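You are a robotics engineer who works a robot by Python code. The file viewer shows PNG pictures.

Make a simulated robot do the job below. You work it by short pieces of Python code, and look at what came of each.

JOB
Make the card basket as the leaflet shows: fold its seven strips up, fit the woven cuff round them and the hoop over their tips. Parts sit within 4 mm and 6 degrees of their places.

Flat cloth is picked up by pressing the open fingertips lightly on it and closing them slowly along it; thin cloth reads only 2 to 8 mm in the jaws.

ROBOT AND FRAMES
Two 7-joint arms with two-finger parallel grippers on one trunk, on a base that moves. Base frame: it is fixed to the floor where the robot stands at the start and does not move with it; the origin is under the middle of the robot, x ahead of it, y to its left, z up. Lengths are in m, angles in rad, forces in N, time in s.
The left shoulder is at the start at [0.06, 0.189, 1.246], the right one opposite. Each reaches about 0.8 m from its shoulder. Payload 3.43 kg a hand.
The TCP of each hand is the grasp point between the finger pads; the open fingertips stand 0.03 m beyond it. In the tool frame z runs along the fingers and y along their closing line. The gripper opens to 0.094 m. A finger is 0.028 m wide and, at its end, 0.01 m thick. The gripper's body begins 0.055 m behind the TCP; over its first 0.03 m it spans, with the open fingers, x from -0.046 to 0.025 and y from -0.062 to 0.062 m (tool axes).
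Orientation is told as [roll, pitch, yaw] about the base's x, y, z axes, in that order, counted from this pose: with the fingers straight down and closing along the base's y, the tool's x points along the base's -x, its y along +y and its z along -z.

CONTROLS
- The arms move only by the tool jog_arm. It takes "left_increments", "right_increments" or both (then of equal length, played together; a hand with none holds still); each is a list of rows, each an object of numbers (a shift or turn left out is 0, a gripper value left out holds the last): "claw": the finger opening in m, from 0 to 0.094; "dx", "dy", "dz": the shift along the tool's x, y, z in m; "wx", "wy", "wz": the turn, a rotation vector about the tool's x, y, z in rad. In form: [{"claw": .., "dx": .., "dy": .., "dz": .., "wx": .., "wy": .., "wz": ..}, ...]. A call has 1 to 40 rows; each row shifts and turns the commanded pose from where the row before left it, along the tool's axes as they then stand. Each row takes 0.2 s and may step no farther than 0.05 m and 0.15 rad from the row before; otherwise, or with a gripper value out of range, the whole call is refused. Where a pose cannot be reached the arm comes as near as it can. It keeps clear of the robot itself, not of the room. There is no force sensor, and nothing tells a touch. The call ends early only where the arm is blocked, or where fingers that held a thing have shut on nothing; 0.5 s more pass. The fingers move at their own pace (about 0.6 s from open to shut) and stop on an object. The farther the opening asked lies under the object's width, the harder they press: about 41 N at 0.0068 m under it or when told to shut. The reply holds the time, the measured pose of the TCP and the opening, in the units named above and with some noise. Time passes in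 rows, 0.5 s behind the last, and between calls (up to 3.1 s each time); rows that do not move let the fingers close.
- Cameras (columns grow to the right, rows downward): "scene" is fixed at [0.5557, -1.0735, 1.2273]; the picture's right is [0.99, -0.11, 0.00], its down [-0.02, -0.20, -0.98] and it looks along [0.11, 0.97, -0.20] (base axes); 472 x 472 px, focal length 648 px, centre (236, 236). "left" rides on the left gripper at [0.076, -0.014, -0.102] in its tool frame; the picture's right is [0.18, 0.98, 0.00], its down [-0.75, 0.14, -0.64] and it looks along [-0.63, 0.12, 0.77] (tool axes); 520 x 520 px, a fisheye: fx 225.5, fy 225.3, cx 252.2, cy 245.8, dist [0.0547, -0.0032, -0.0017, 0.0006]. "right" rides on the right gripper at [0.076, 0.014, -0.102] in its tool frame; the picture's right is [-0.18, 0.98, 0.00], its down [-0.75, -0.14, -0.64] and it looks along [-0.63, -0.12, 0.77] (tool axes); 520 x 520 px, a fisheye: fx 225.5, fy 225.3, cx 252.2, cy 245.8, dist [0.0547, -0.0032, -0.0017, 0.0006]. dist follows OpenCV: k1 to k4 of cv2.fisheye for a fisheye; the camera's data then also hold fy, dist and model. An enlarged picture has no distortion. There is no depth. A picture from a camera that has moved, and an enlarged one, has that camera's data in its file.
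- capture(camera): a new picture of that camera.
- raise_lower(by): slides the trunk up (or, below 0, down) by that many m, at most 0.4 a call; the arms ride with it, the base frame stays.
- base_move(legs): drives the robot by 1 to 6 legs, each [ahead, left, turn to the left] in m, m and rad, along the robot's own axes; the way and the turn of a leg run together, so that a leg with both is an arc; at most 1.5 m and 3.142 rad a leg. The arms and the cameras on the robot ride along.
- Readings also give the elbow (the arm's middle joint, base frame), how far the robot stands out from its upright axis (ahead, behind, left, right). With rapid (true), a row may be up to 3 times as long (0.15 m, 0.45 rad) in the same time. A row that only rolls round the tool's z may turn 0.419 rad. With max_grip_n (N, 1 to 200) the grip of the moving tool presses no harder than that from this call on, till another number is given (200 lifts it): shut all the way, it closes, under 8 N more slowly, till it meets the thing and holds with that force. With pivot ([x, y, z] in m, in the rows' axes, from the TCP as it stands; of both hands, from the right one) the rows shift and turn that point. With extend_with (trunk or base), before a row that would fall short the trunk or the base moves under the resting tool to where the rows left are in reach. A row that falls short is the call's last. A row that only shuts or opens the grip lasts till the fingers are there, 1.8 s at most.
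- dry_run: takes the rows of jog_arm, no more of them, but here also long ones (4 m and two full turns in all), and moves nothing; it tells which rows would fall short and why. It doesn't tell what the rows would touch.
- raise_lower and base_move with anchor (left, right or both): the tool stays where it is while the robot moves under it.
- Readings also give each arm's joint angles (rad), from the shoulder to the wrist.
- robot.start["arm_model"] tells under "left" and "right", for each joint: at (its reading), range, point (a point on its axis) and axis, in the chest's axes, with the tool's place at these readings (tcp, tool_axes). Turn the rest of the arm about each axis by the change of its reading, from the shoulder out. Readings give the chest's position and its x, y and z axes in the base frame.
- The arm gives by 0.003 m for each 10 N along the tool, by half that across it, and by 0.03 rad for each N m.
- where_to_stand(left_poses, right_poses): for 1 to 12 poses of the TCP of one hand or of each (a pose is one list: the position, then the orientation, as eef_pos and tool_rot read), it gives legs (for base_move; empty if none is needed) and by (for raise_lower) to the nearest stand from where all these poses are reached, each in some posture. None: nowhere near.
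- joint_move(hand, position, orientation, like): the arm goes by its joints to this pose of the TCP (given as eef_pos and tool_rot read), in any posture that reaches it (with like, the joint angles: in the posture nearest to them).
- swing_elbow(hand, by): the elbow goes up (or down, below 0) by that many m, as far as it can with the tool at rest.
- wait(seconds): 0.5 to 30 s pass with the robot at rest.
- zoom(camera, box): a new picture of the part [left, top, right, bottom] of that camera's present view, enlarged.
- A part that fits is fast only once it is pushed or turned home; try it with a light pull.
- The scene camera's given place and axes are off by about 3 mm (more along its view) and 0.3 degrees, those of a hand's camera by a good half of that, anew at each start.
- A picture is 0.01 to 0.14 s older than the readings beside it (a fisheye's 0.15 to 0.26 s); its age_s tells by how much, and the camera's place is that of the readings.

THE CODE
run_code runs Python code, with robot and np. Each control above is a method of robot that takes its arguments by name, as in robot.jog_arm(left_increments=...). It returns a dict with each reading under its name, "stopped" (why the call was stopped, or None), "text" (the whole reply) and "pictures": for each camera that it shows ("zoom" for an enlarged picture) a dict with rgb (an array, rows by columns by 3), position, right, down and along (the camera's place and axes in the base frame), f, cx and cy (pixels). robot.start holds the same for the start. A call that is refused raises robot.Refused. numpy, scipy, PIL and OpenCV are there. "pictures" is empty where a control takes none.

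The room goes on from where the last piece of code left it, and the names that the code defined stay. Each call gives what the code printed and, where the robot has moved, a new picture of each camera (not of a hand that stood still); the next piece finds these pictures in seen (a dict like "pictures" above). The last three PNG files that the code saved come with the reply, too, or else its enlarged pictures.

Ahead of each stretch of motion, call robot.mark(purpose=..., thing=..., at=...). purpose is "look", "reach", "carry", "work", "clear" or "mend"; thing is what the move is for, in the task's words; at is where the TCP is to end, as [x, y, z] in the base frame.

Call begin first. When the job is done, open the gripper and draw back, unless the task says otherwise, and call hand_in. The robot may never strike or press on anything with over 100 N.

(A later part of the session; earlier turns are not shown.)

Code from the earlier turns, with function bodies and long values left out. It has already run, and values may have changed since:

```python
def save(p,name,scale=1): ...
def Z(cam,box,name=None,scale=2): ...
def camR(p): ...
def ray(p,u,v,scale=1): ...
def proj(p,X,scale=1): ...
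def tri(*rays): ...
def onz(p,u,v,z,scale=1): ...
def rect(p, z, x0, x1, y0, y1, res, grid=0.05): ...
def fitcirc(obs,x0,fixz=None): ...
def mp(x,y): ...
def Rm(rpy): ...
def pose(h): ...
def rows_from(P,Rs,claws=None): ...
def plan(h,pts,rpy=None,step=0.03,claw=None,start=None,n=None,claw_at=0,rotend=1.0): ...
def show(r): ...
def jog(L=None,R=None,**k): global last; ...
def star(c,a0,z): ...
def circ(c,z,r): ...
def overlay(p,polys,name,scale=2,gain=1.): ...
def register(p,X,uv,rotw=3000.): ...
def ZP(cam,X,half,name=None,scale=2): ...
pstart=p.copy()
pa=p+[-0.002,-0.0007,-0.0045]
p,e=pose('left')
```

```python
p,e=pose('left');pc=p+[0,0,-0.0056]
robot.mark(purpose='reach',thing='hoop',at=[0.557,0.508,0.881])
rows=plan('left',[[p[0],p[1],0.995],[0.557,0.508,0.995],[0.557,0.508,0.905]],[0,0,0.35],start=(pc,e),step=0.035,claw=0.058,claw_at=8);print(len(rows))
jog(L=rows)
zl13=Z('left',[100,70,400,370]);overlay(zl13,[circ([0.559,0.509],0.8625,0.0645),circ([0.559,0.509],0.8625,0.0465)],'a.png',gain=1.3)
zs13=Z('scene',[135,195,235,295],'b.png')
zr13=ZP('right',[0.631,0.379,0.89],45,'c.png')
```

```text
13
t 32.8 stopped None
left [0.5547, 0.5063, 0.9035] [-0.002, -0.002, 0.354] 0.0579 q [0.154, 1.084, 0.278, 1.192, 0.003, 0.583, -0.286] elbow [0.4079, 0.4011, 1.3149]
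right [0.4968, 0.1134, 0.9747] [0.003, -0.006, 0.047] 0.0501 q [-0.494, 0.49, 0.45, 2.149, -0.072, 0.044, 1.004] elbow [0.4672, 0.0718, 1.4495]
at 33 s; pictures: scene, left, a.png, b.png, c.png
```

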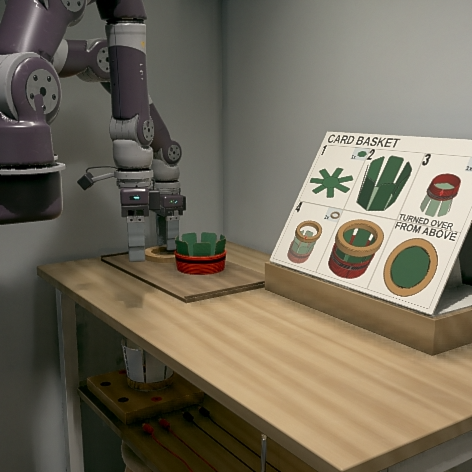

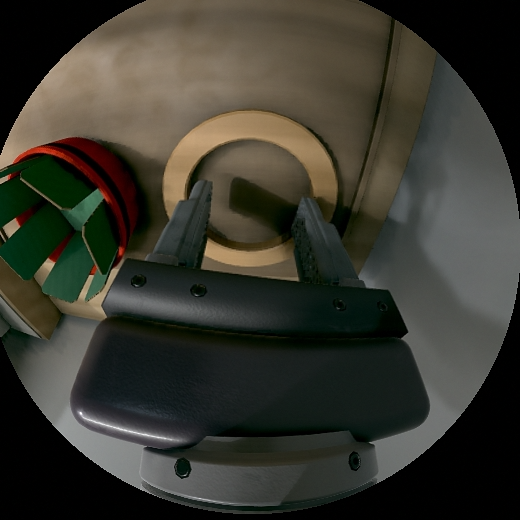

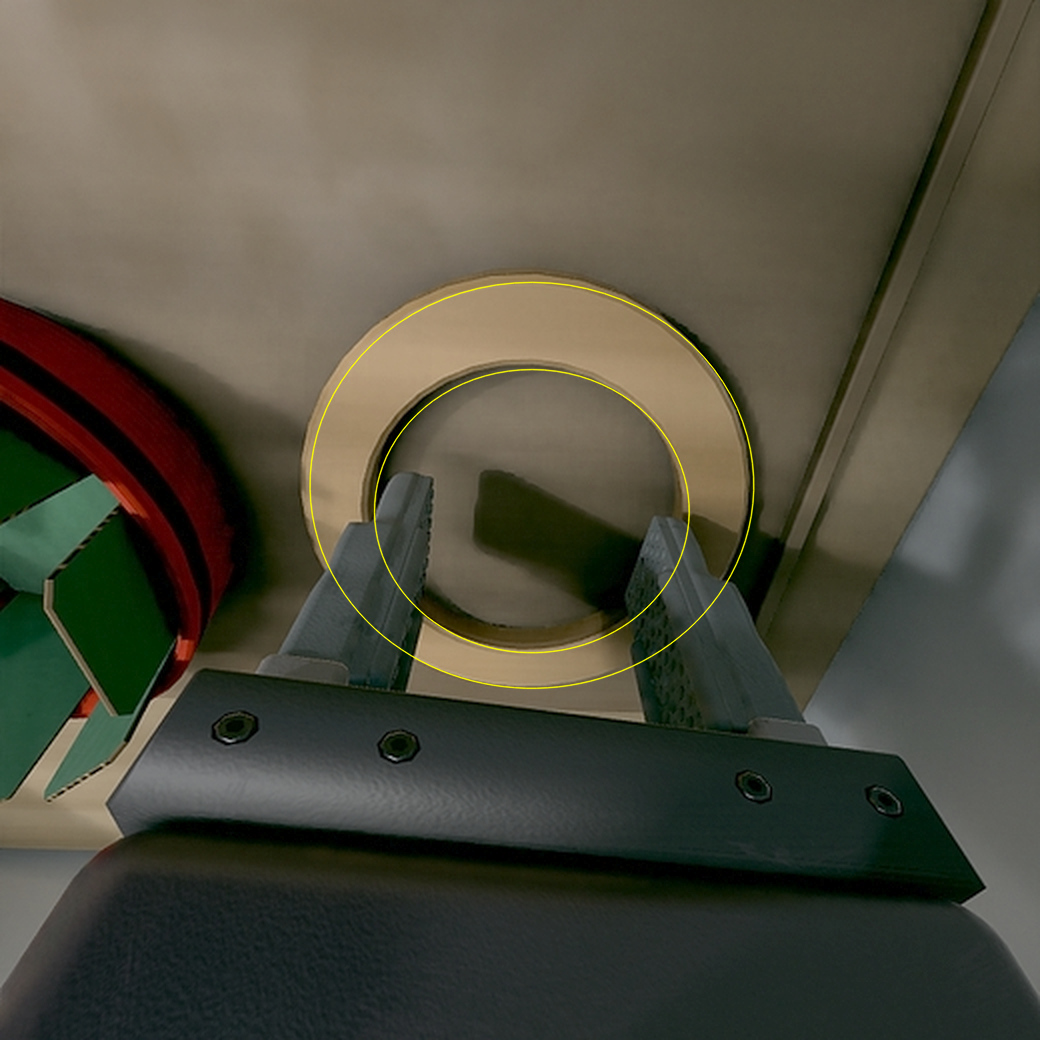

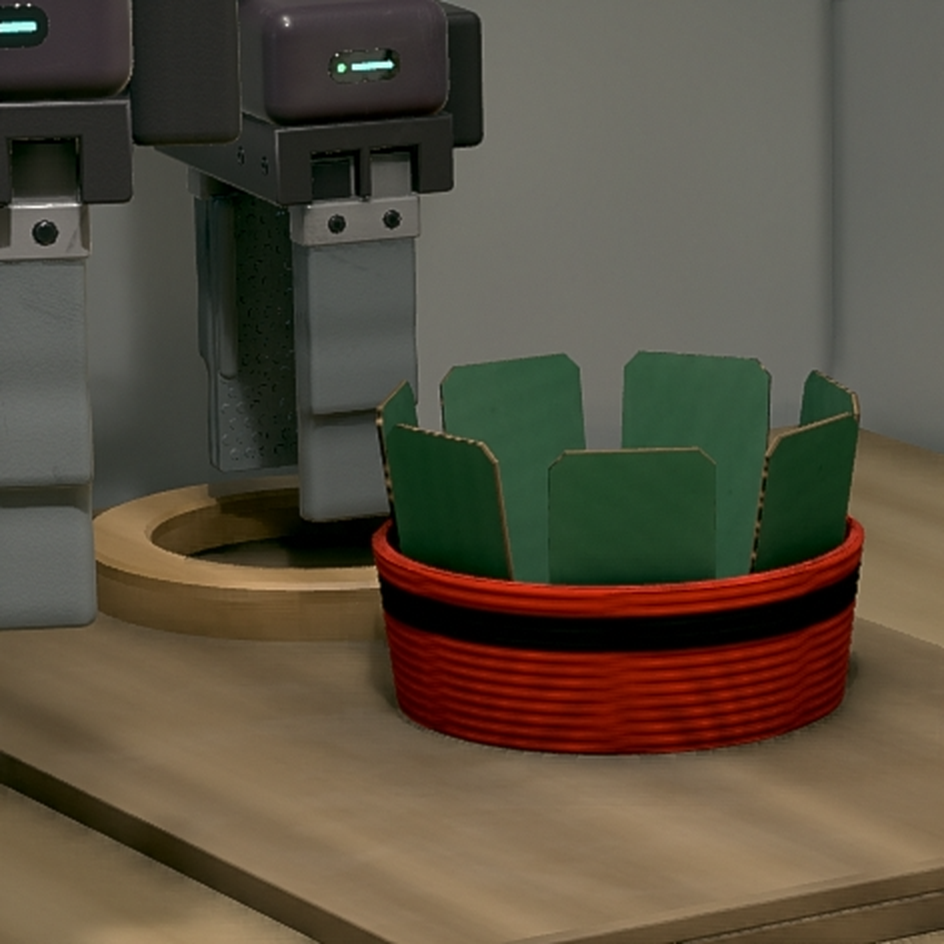

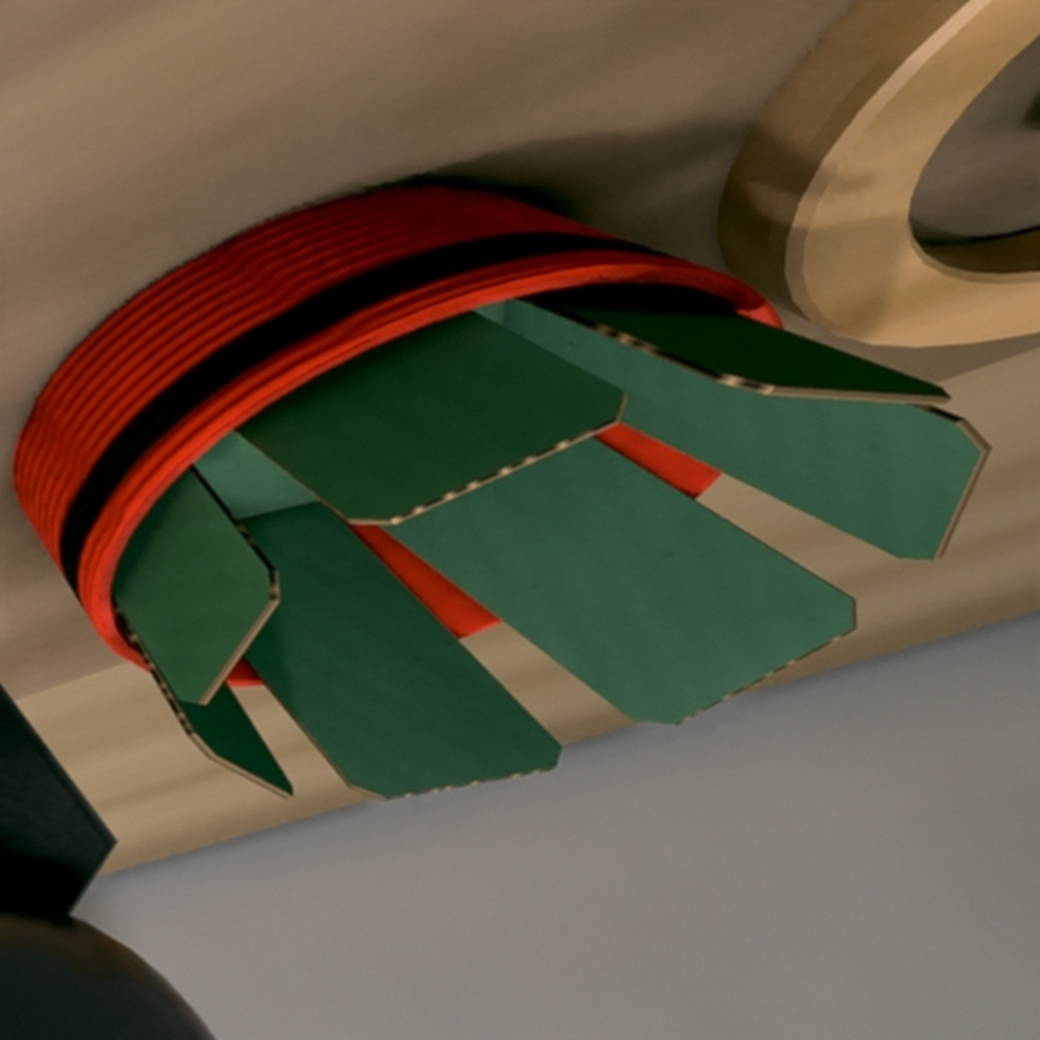

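```python
def tipcentre(h):
    p,e=pose(h);return p+Rm(e)@[0.0013,0,0.03]
for z in (0.862,0.865,0.868):
    print(fitcirc([(zl13,[(300,480),(525,269),(748,480),(525,689),(363,340),(685,331)])],[0.559,0.509,z,0.0645],fixz=z),
      fitcirc([(zl13,[(367,505),(525,363),(679,500),(525,646),(410,410),(640,410)])],[0.559,0.509,z,0.0465],fixz=z))
print(tipcentre('left'))
# strip tips: scene + right camera
pairs=[((566,451),(272,568)),((700,449),(203,700)),((398,425),(610,422)),((483,442),(392,522)),((454,366),(935,557)),((567,354),(856,628)),((638,351),(680,722)),((758,358),(555,768))]
for a,b in pairs: print(tri(ray(zs13,*a,2),ray(zr13,*b,2)))
def basket(c,a0,z,ang,Ls=0.075):
    out=[]
    ang=np.broadcast_to(ang,7)
    for k in range(7):
        a=a0+k*2*np.pi/7;e=np.array([np.cos(a),np.sin(a),0]);t=np.array([-np.sin(a),np.cos(a),0]);d=e*np.cos(ang[k])+[0,0,np.sin(ang[k])]
        out.append(np.array([np.r_[c[:2],z]+0.045*e+s*d+tt*t for s,tt in ((0,-.0195),(Ls-.004,-.0195),(Ls,-.0155),(Ls,.0155),(Ls-.004,.0195),(0,.0195))]))
    return out
B=basket([0.631,0.379],np.radians(-89.5),0.848,np.radians(80.5))
overlay(zs13,B,'a.png');overlay(zr13,B,'b.png')
zl13b=ZP('left',[0.631,0.379,0.9],70);overlay(zl13b,B,'c.png',gain=1.4)
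```

```text
(array([0.5589, 0.5072, 0.862 , 0.0653]), np.float64(3.51372627405267)) (array([0.5586, 0.5063, 0.862 , 0.0459]), np.float64(1.6799308957549846))
(array([0.5575, 0.5064, 0.865 , 0.064 ]), np.float64(3.5137262536056957)) (array([0.5571, 0.5055, 0.865 , 0.0449]), np.float64(1.6799310799380507))
(array([0.556 , 0.5055, 0.868 , 0.0626]), np.float64(3.5137122332245605)) (array([0.5557, 0.5046, 0.868 , 0.0439]), np.float64(1.6799312409384082))
[0.5536 0.5058 0.8735]
(array([0.6148, 0.3246, 0.9186]), [np.float64(0.0033805115670591454), np.float64(0.003380511567059282)])
(array([0.6476, 0.3232, 0.9211]), [np.float64(0.0005510257319438528), np.float64(0.0005510257319439639)])
(array([0.5778, 0.357 , 0.9213]), [np.float64(0.0005722605061475473), np.float64(0.0005722605061474317)])
(array([0.5972, 0.333 , 0.9218]), [np.float64(0.0006494430329139139), np.float64(0.0006494430329140991)])
(array([0.5955, 0.4011, 0.9329]), [np.float64(0.006520857633375328), np.float64(0.006520857633374898)])
(array([0.6224, 0.4142, 0.9299]), [np.float64(0.003562226638063737), np.float64(0.0035622266380635577)])
(array([0.6387, 0.3905, 0.9355]), [np.float64(0.003936463603157699), np.float64(0.003936463603157755)])
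(array([0.6672, 0.3932, 0.9296]), [np.float64(0.0008752580070893886), np.float64(0.0008752580070894169)])
at 33 s; pictures: a.png, b.png, c.png
```

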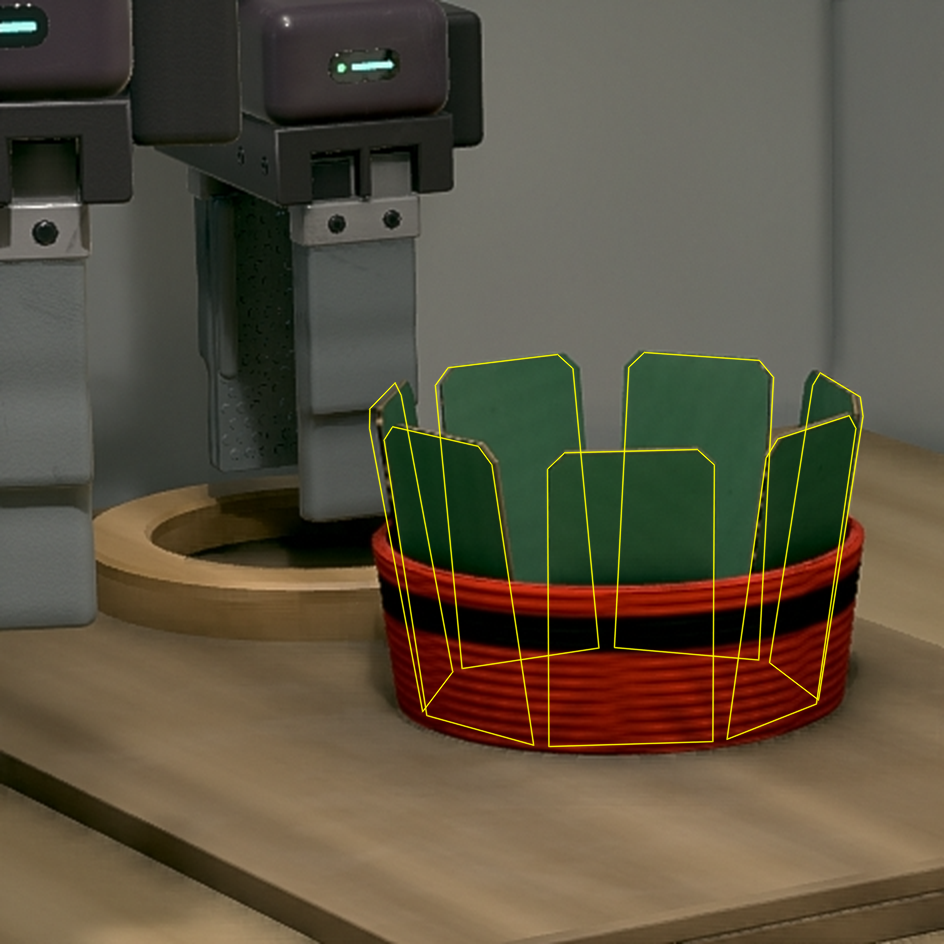

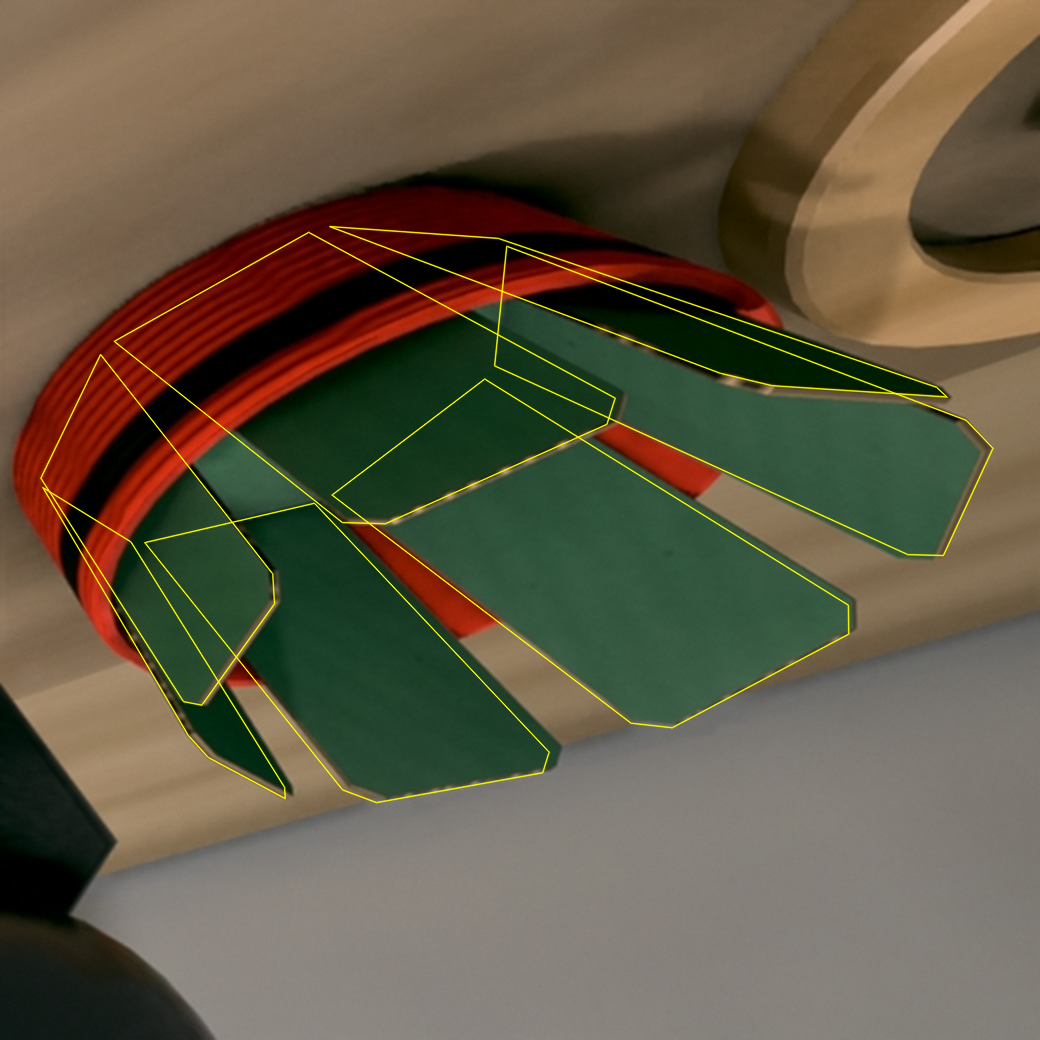

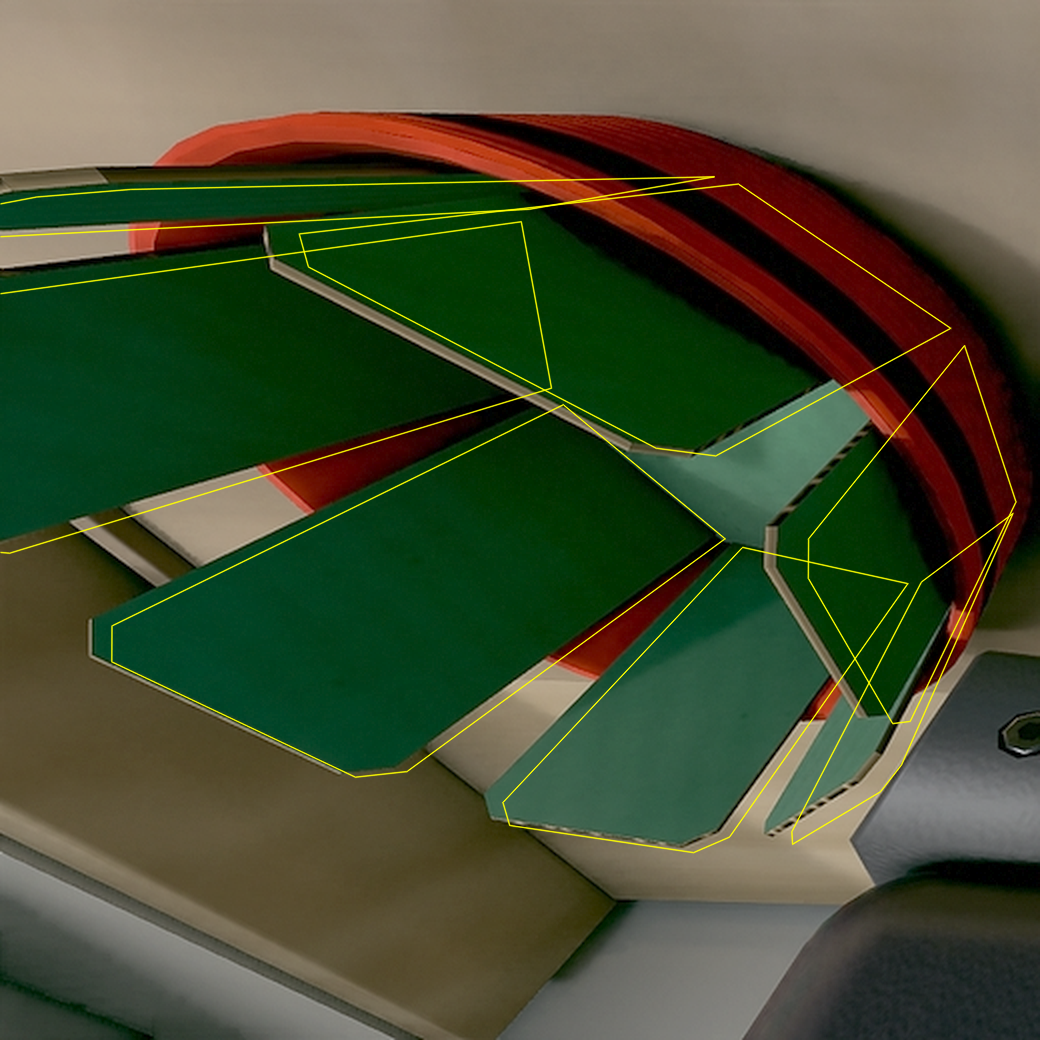

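```python
p,e=pose('left')
robot.mark(purpose='reach',thing='hoop',at=(p+[0.0036,0.0002,-0.0215]).tolist())
jog(L=plan('left',[p+[0.0036,0.0002,-0.007],p+[0.0036,0.0002,-0.0215]],n=4)+[{'claw':0.074},{'dx':0.}],max_grip_n=25)
zl14=Z('left',[130,90,380,340],'a.png')
zs14=Z('scene',[125,205,205,285],'b.png')
```

```text
t 34.5 stopped None
left [0.5609, 0.5071, 0.883] [-0.004, 0.0, 0.354] 0.071 q [0.148, 1.159, 0.265, 1.129, 0.005, 0.586, -0.283] elbow [0.4138, 0.4005, 1.2958]
right [0.4968, 0.1133, 0.9747] [0.002, -0.006, 0.047] 0.0501 q [-0.494, 0.49, 0.452, 2.149, -0.072, 0.044, 1.004] elbow [0.4672, 0.0718, 1.4495]
at 35 s; pictures: scene, left, a.png, b.png
```

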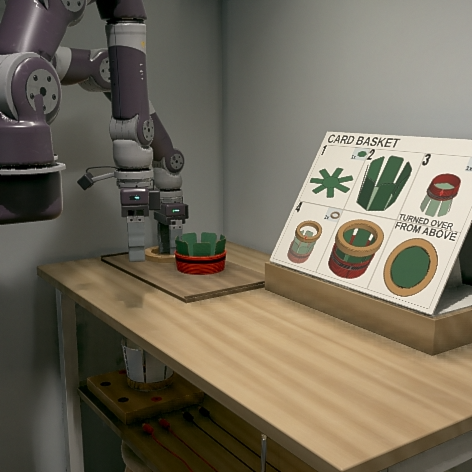

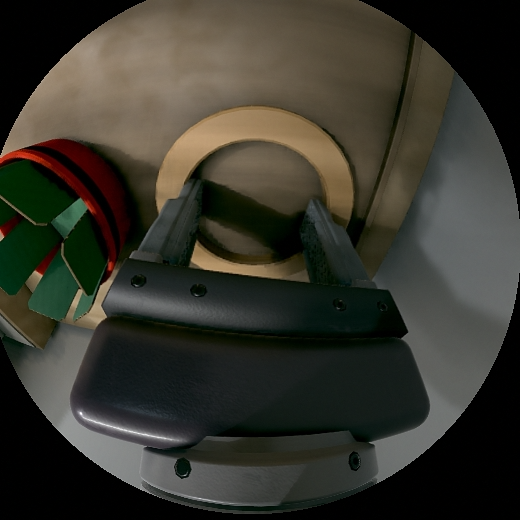

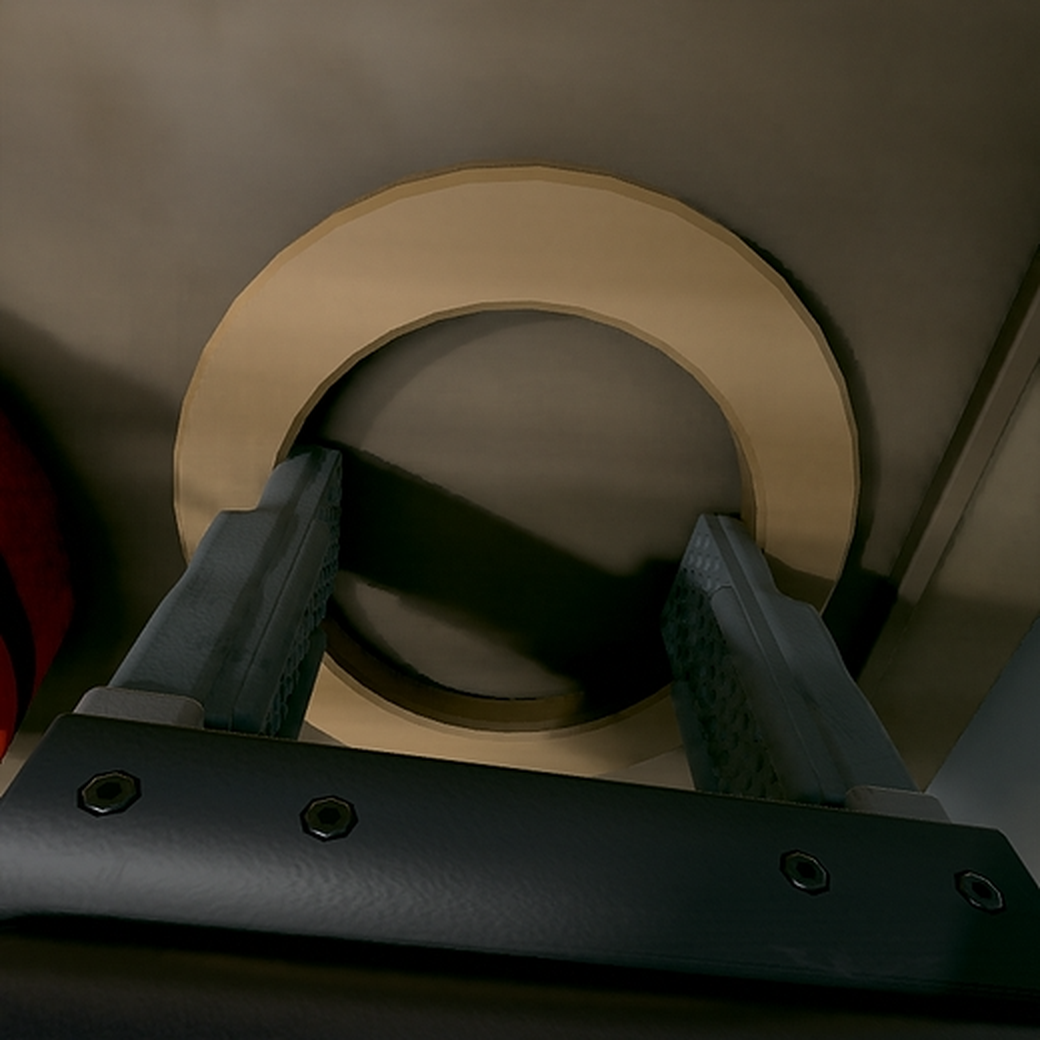

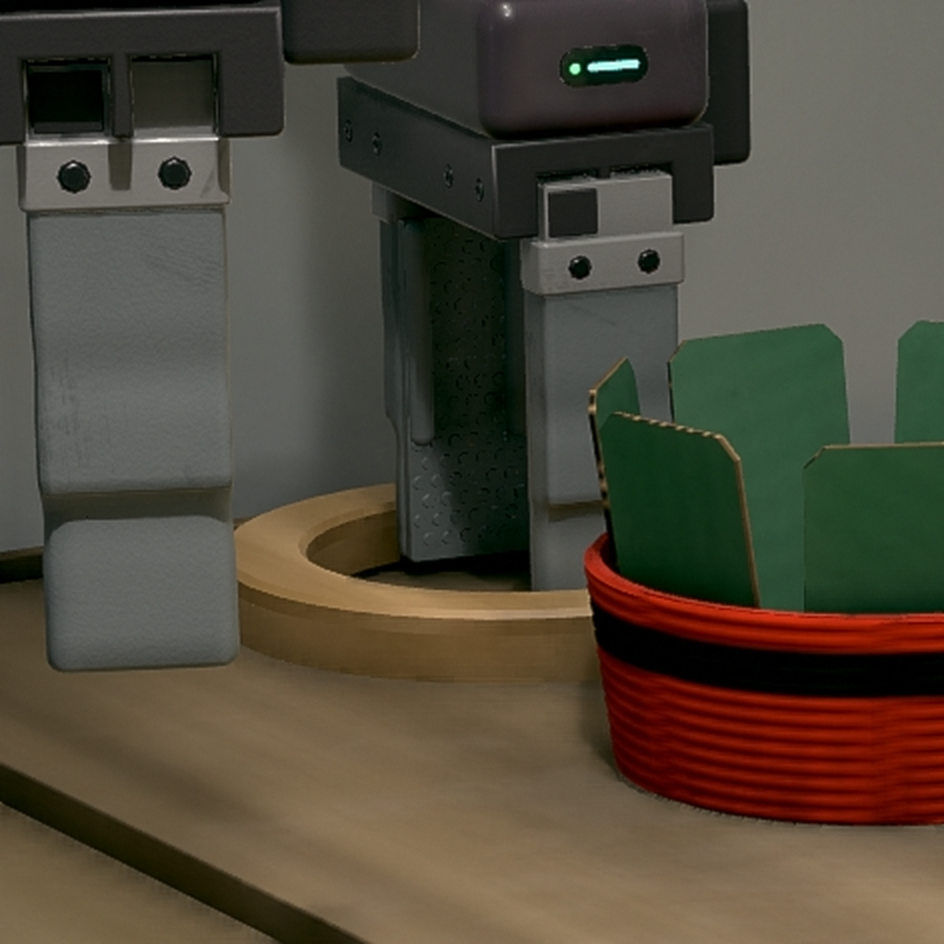

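```python
p,e=pose('left');phoop=p.copy()
robot.mark(purpose='carry',thing='hoop',at=[0.630,0.377,0.965])
jog(L=[{'claw':0.078},{'dz':-0.004},{'dz':-0.008},{'dz':-0.010}])
zl15=Z('left',[130,90,380,340],'a.png')
zs15=Z('scene',[125,205,205,285],'b.png')
```

```text
t 40.6 stopped None
left [0.5602, 0.5068, 0.9058] [-0.005, 0.002, 0.354] 0.0713 q [0.15, 1.094, 0.267, 1.171, 0.005, 0.607, -0.284] elbow [0.4116, 0.3986, 1.3165]
right [0.4968, 0.1133, 0.9747] [0.002, -0.006, 0.047] 0.0501 q [-0.494, 0.492, 0.45, 2.149, -0.072, 0.044, 1.004] elbow [0.4672, 0.0718, 1.4495]
at 41 s; pictures: scene, left, a.png, b.png
```

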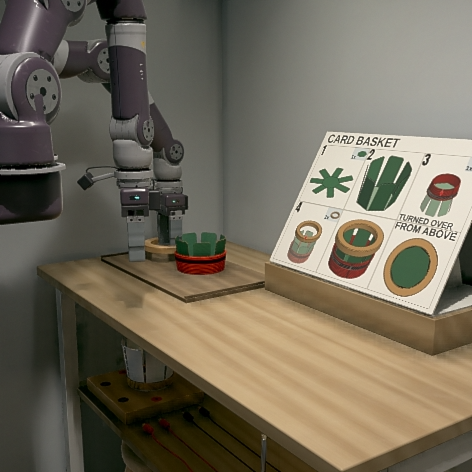

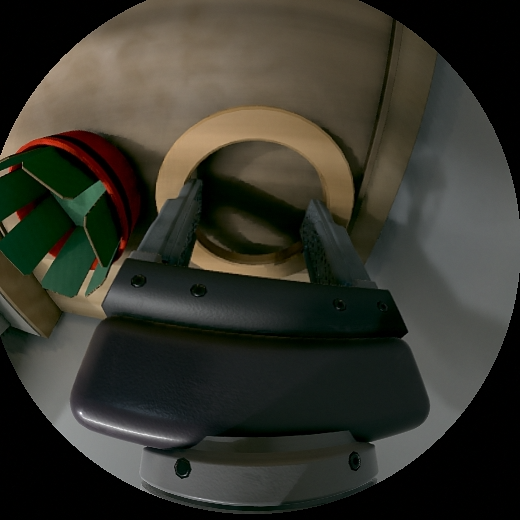

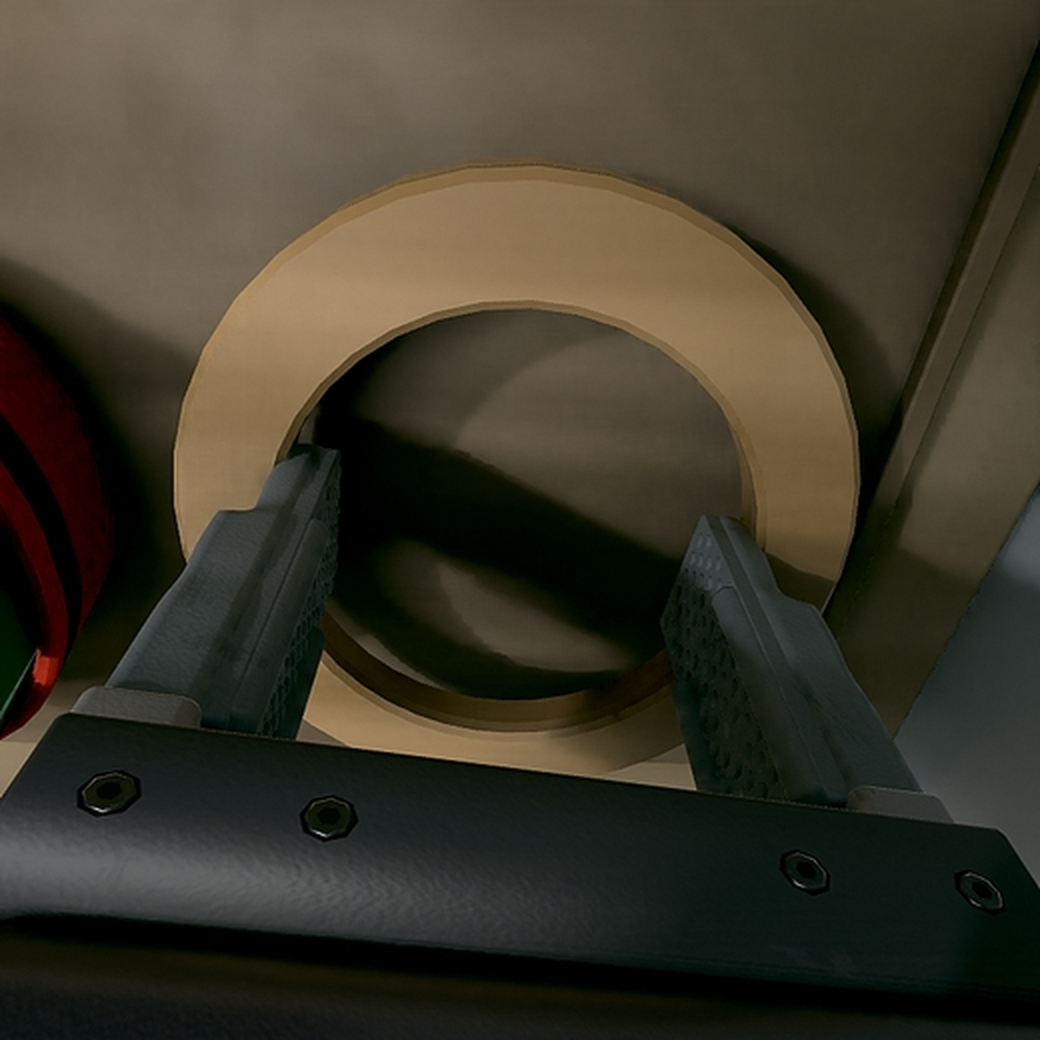

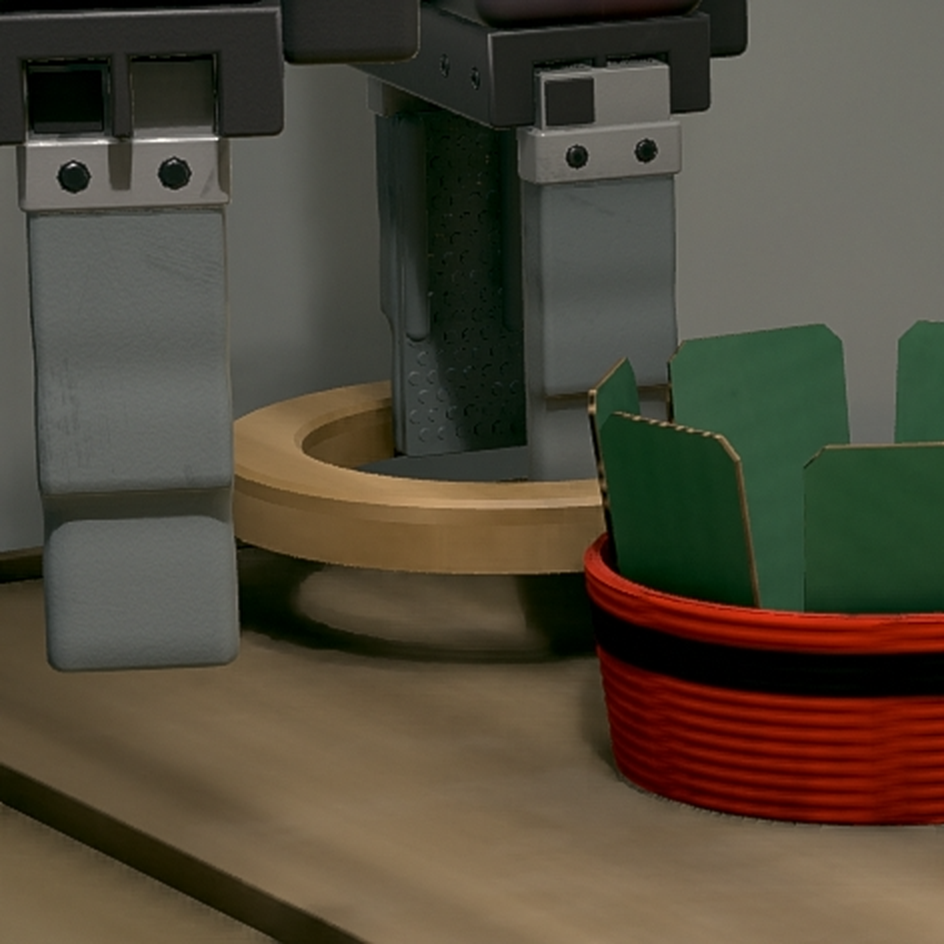

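```python
p,e=pose('left')
rows=plan('left',[[p[0],p[1],0.985],[0.630,0.377,0.985],[0.630,0.377,0.966]],step=0.03);print(len(rows))
jog(L=rows)
B=basket([0.632,0.378],np.radians(-89.5),0.848,np.radians(81.3))
zl16=Z('left',[130,70,380,320],'a.png')
zs16=Z('scene',[160,200,240,280],'b.png')
zr16=ZP('right',[0.631,0.379,0.905],48,'c.png')
```

```text
11
t 45.8 stopped None
left [0.6298, 0.3772, 0.9659] [0.0, 0.001, 0.354] 0.0713 q [-0.157, 0.944, 0.265, 1.25, 0.0, 0.684, 0.028] elbow [0.4416, 0.3125, 1.3582]
right [0.4984, 0.1123, 0.9738] [0.003, -0.006, 0.047] 0.0501 q [-0.494, 0.49, 0.452, 2.149, -0.072, 0.042, 1.004] elbow [0.4672, 0.0718, 1.4495]
at 47 s; pictures: scene, left, a.png, b.png, c.png
```

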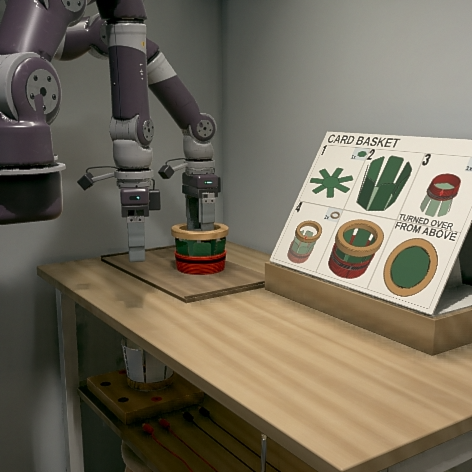

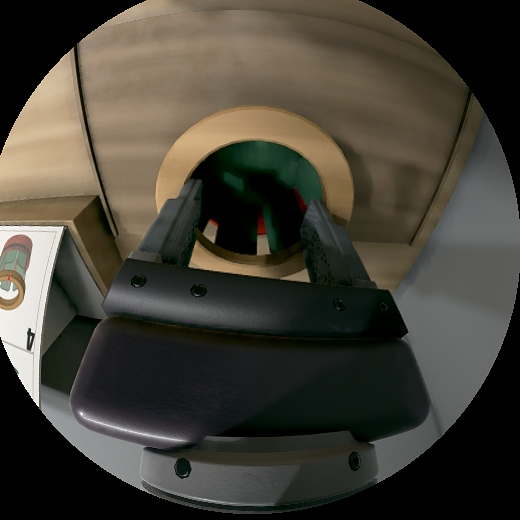

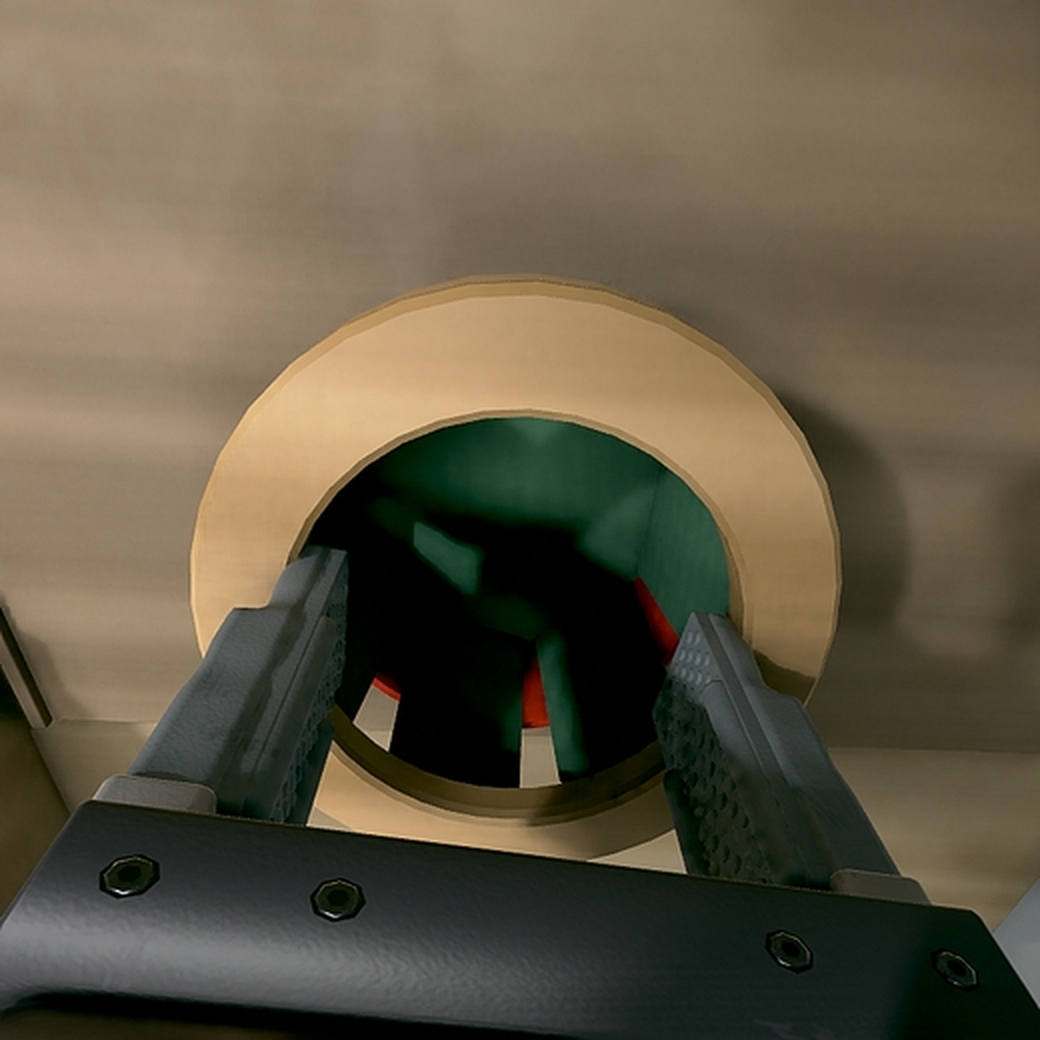

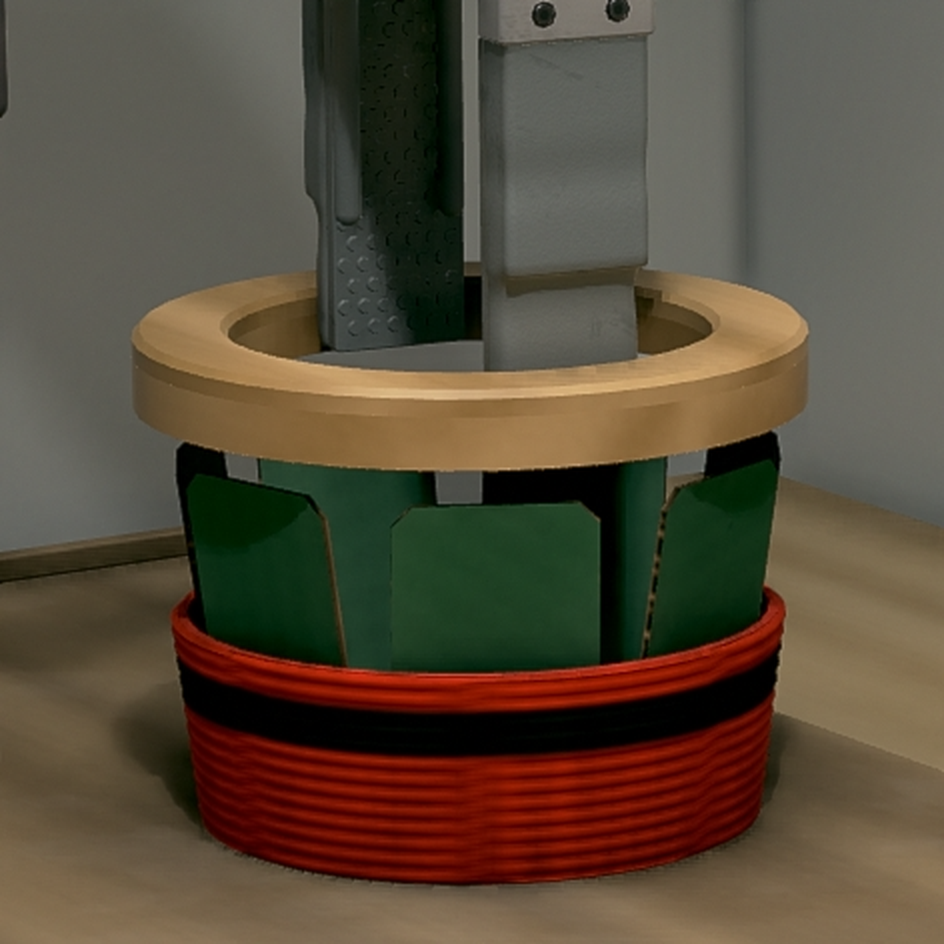

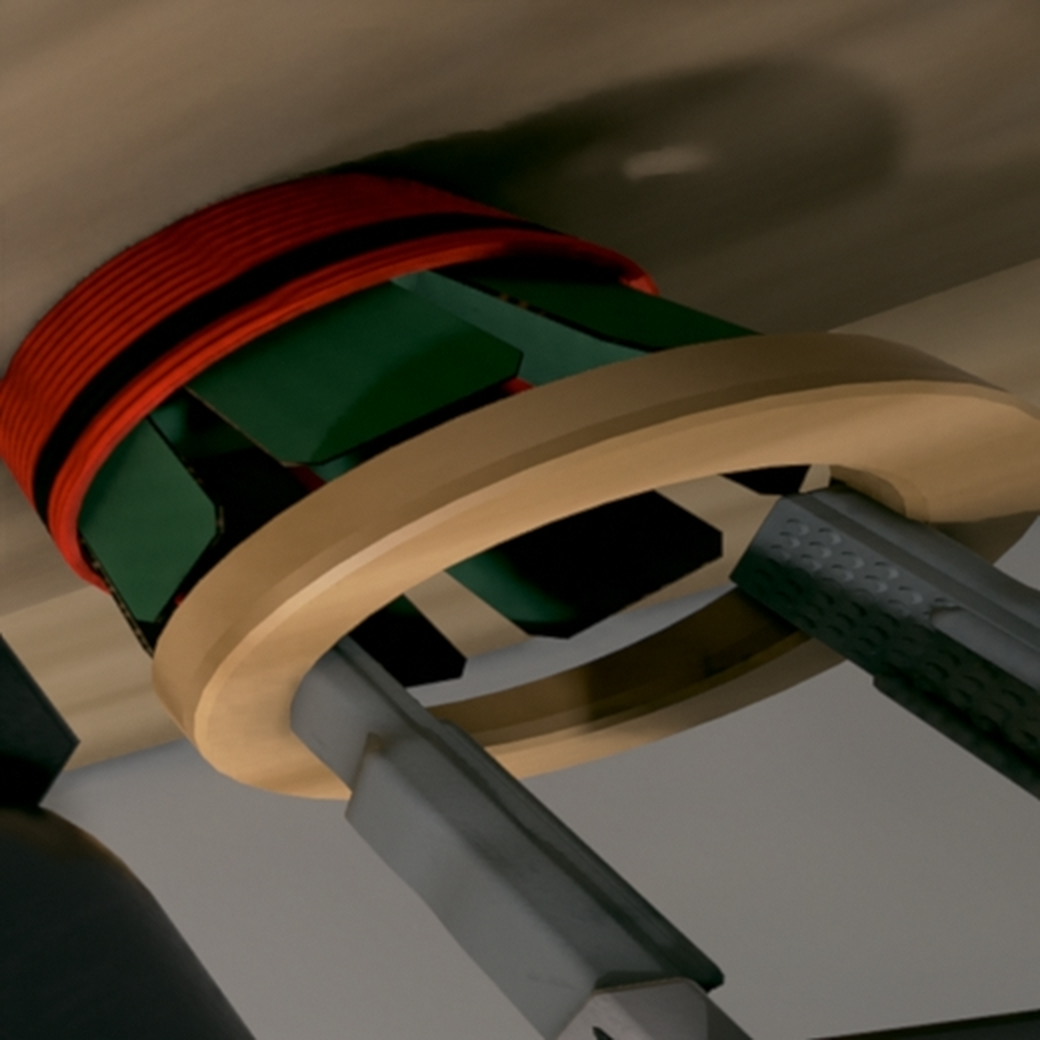

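```python
BP=np.vstack(B)
def reg_near(p,pts,rotw=2000):
    pts=np.array(pts,float);top=np.array([i for i in range(42) if i%6 in(1,2,3,4)])
    uv=proj(p,BP[top],2);idx=[top[np.argmin(np.hypot(*(uv-m).T))] for m in pts];print(idx)
    return register(p,BP[idx],pts,rotw)
qs=reg_near(zs16,[(391,527),(411,507),(580,502),(600,520),(187,488),(198,474),(308,495),(325,518),(664,508),(679,488),(769,459),(177,453)])
qr=reg_near(zr16,[(520,354),(517,378),(306,464),(218,508),(220,535),(150,623),(722,530),(722,557),(568,638),(466,660),(462,678)])
hb=fitcirc([(qs,[(134,410),(470,471),(807,403),(250,455),(700,450)]),(qr,[(153,672),(330,481),(520,392),(820,333),(650,352),(220,561)])],[0.631,0.378,0.93,0.0645]);print('hoop bottom',hb)
ht=fitcirc([(qs,[(132,345),(470,417),(809,335),(250,400),(700,394)]),(qr,[(195,730),(400,513),(600,421),(900,379),(280,590)])],[0.631,0.378,0.945,0.0645]);print('hoop upper edge',ht)
ct=fitcirc([(qs,[(172,620),(786,610),(480,683)]),(qr,[(62,530),(300,303),(510,232)])],[0.631,0.378,0.888,0.06]);print('cuff',ct)
H=[circ(hb[0],hb[0][2],hb[0][3]),circ(ht[0],ht[0][2],ht[0][3])]
overlay(qs,B+H,'a.png');overlay(qr,B+H,'b.png');overlay(zl16,B+H+[circ([0.6315,0.378],0.889,0.0595)],'c.png',gain=2)
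for z in (0.943,0.946): print(fitcirc([(zl16,[(191,570),(525,279),(842,570),(245,412),(765,390),(340,832),(640,846)])],[0.63,0.378,z,0.0645],fixz=z))
```

```text
[np.int64(1), np.int64(2), np.int64(3), np.int64(4), np.int64(37), np.int64(38), np.int64(39), np.int64(40), np.int64(7), np.int64(8), np.int64(9), np.int64(33)]
reg [ 0.0017  0.0067 -0.0022  0.0005  0.0012  0.0004] 3.694460169943568
[np.int64(37), np.int64(37), np.int64(39), np.int64(1), np.int64(2), np.int64(3), np.int64(22), np.int64(21), np.int64(20), np.int64(16), np.int64(15)]
reg [-0.0039  0.006  -0.0017 -0.0115 -0.0163 -0.0168] 17.275831917586174
hoop bottom (array([0.6306, 0.3797, 0.9294, 0.0651]), np.float64(4.387077454657348))
hoop upper edge (array([0.6313, 0.381 , 0.9401, 0.0654]), np.float64(8.647787377503288))
cuff (array([0.6318, 0.3795, 0.8874, 0.06  ]), np.float64(7.560986413151257))
(array([0.6282, 0.3779, 0.943 , 0.0667]), np.float64(4.901179039486104))
(array([0.6267, 0.377 , 0.946 , 0.0651]), np.float64(4.901181034679977))
at 47 s; pictures: a.png, b.png, c.png
```

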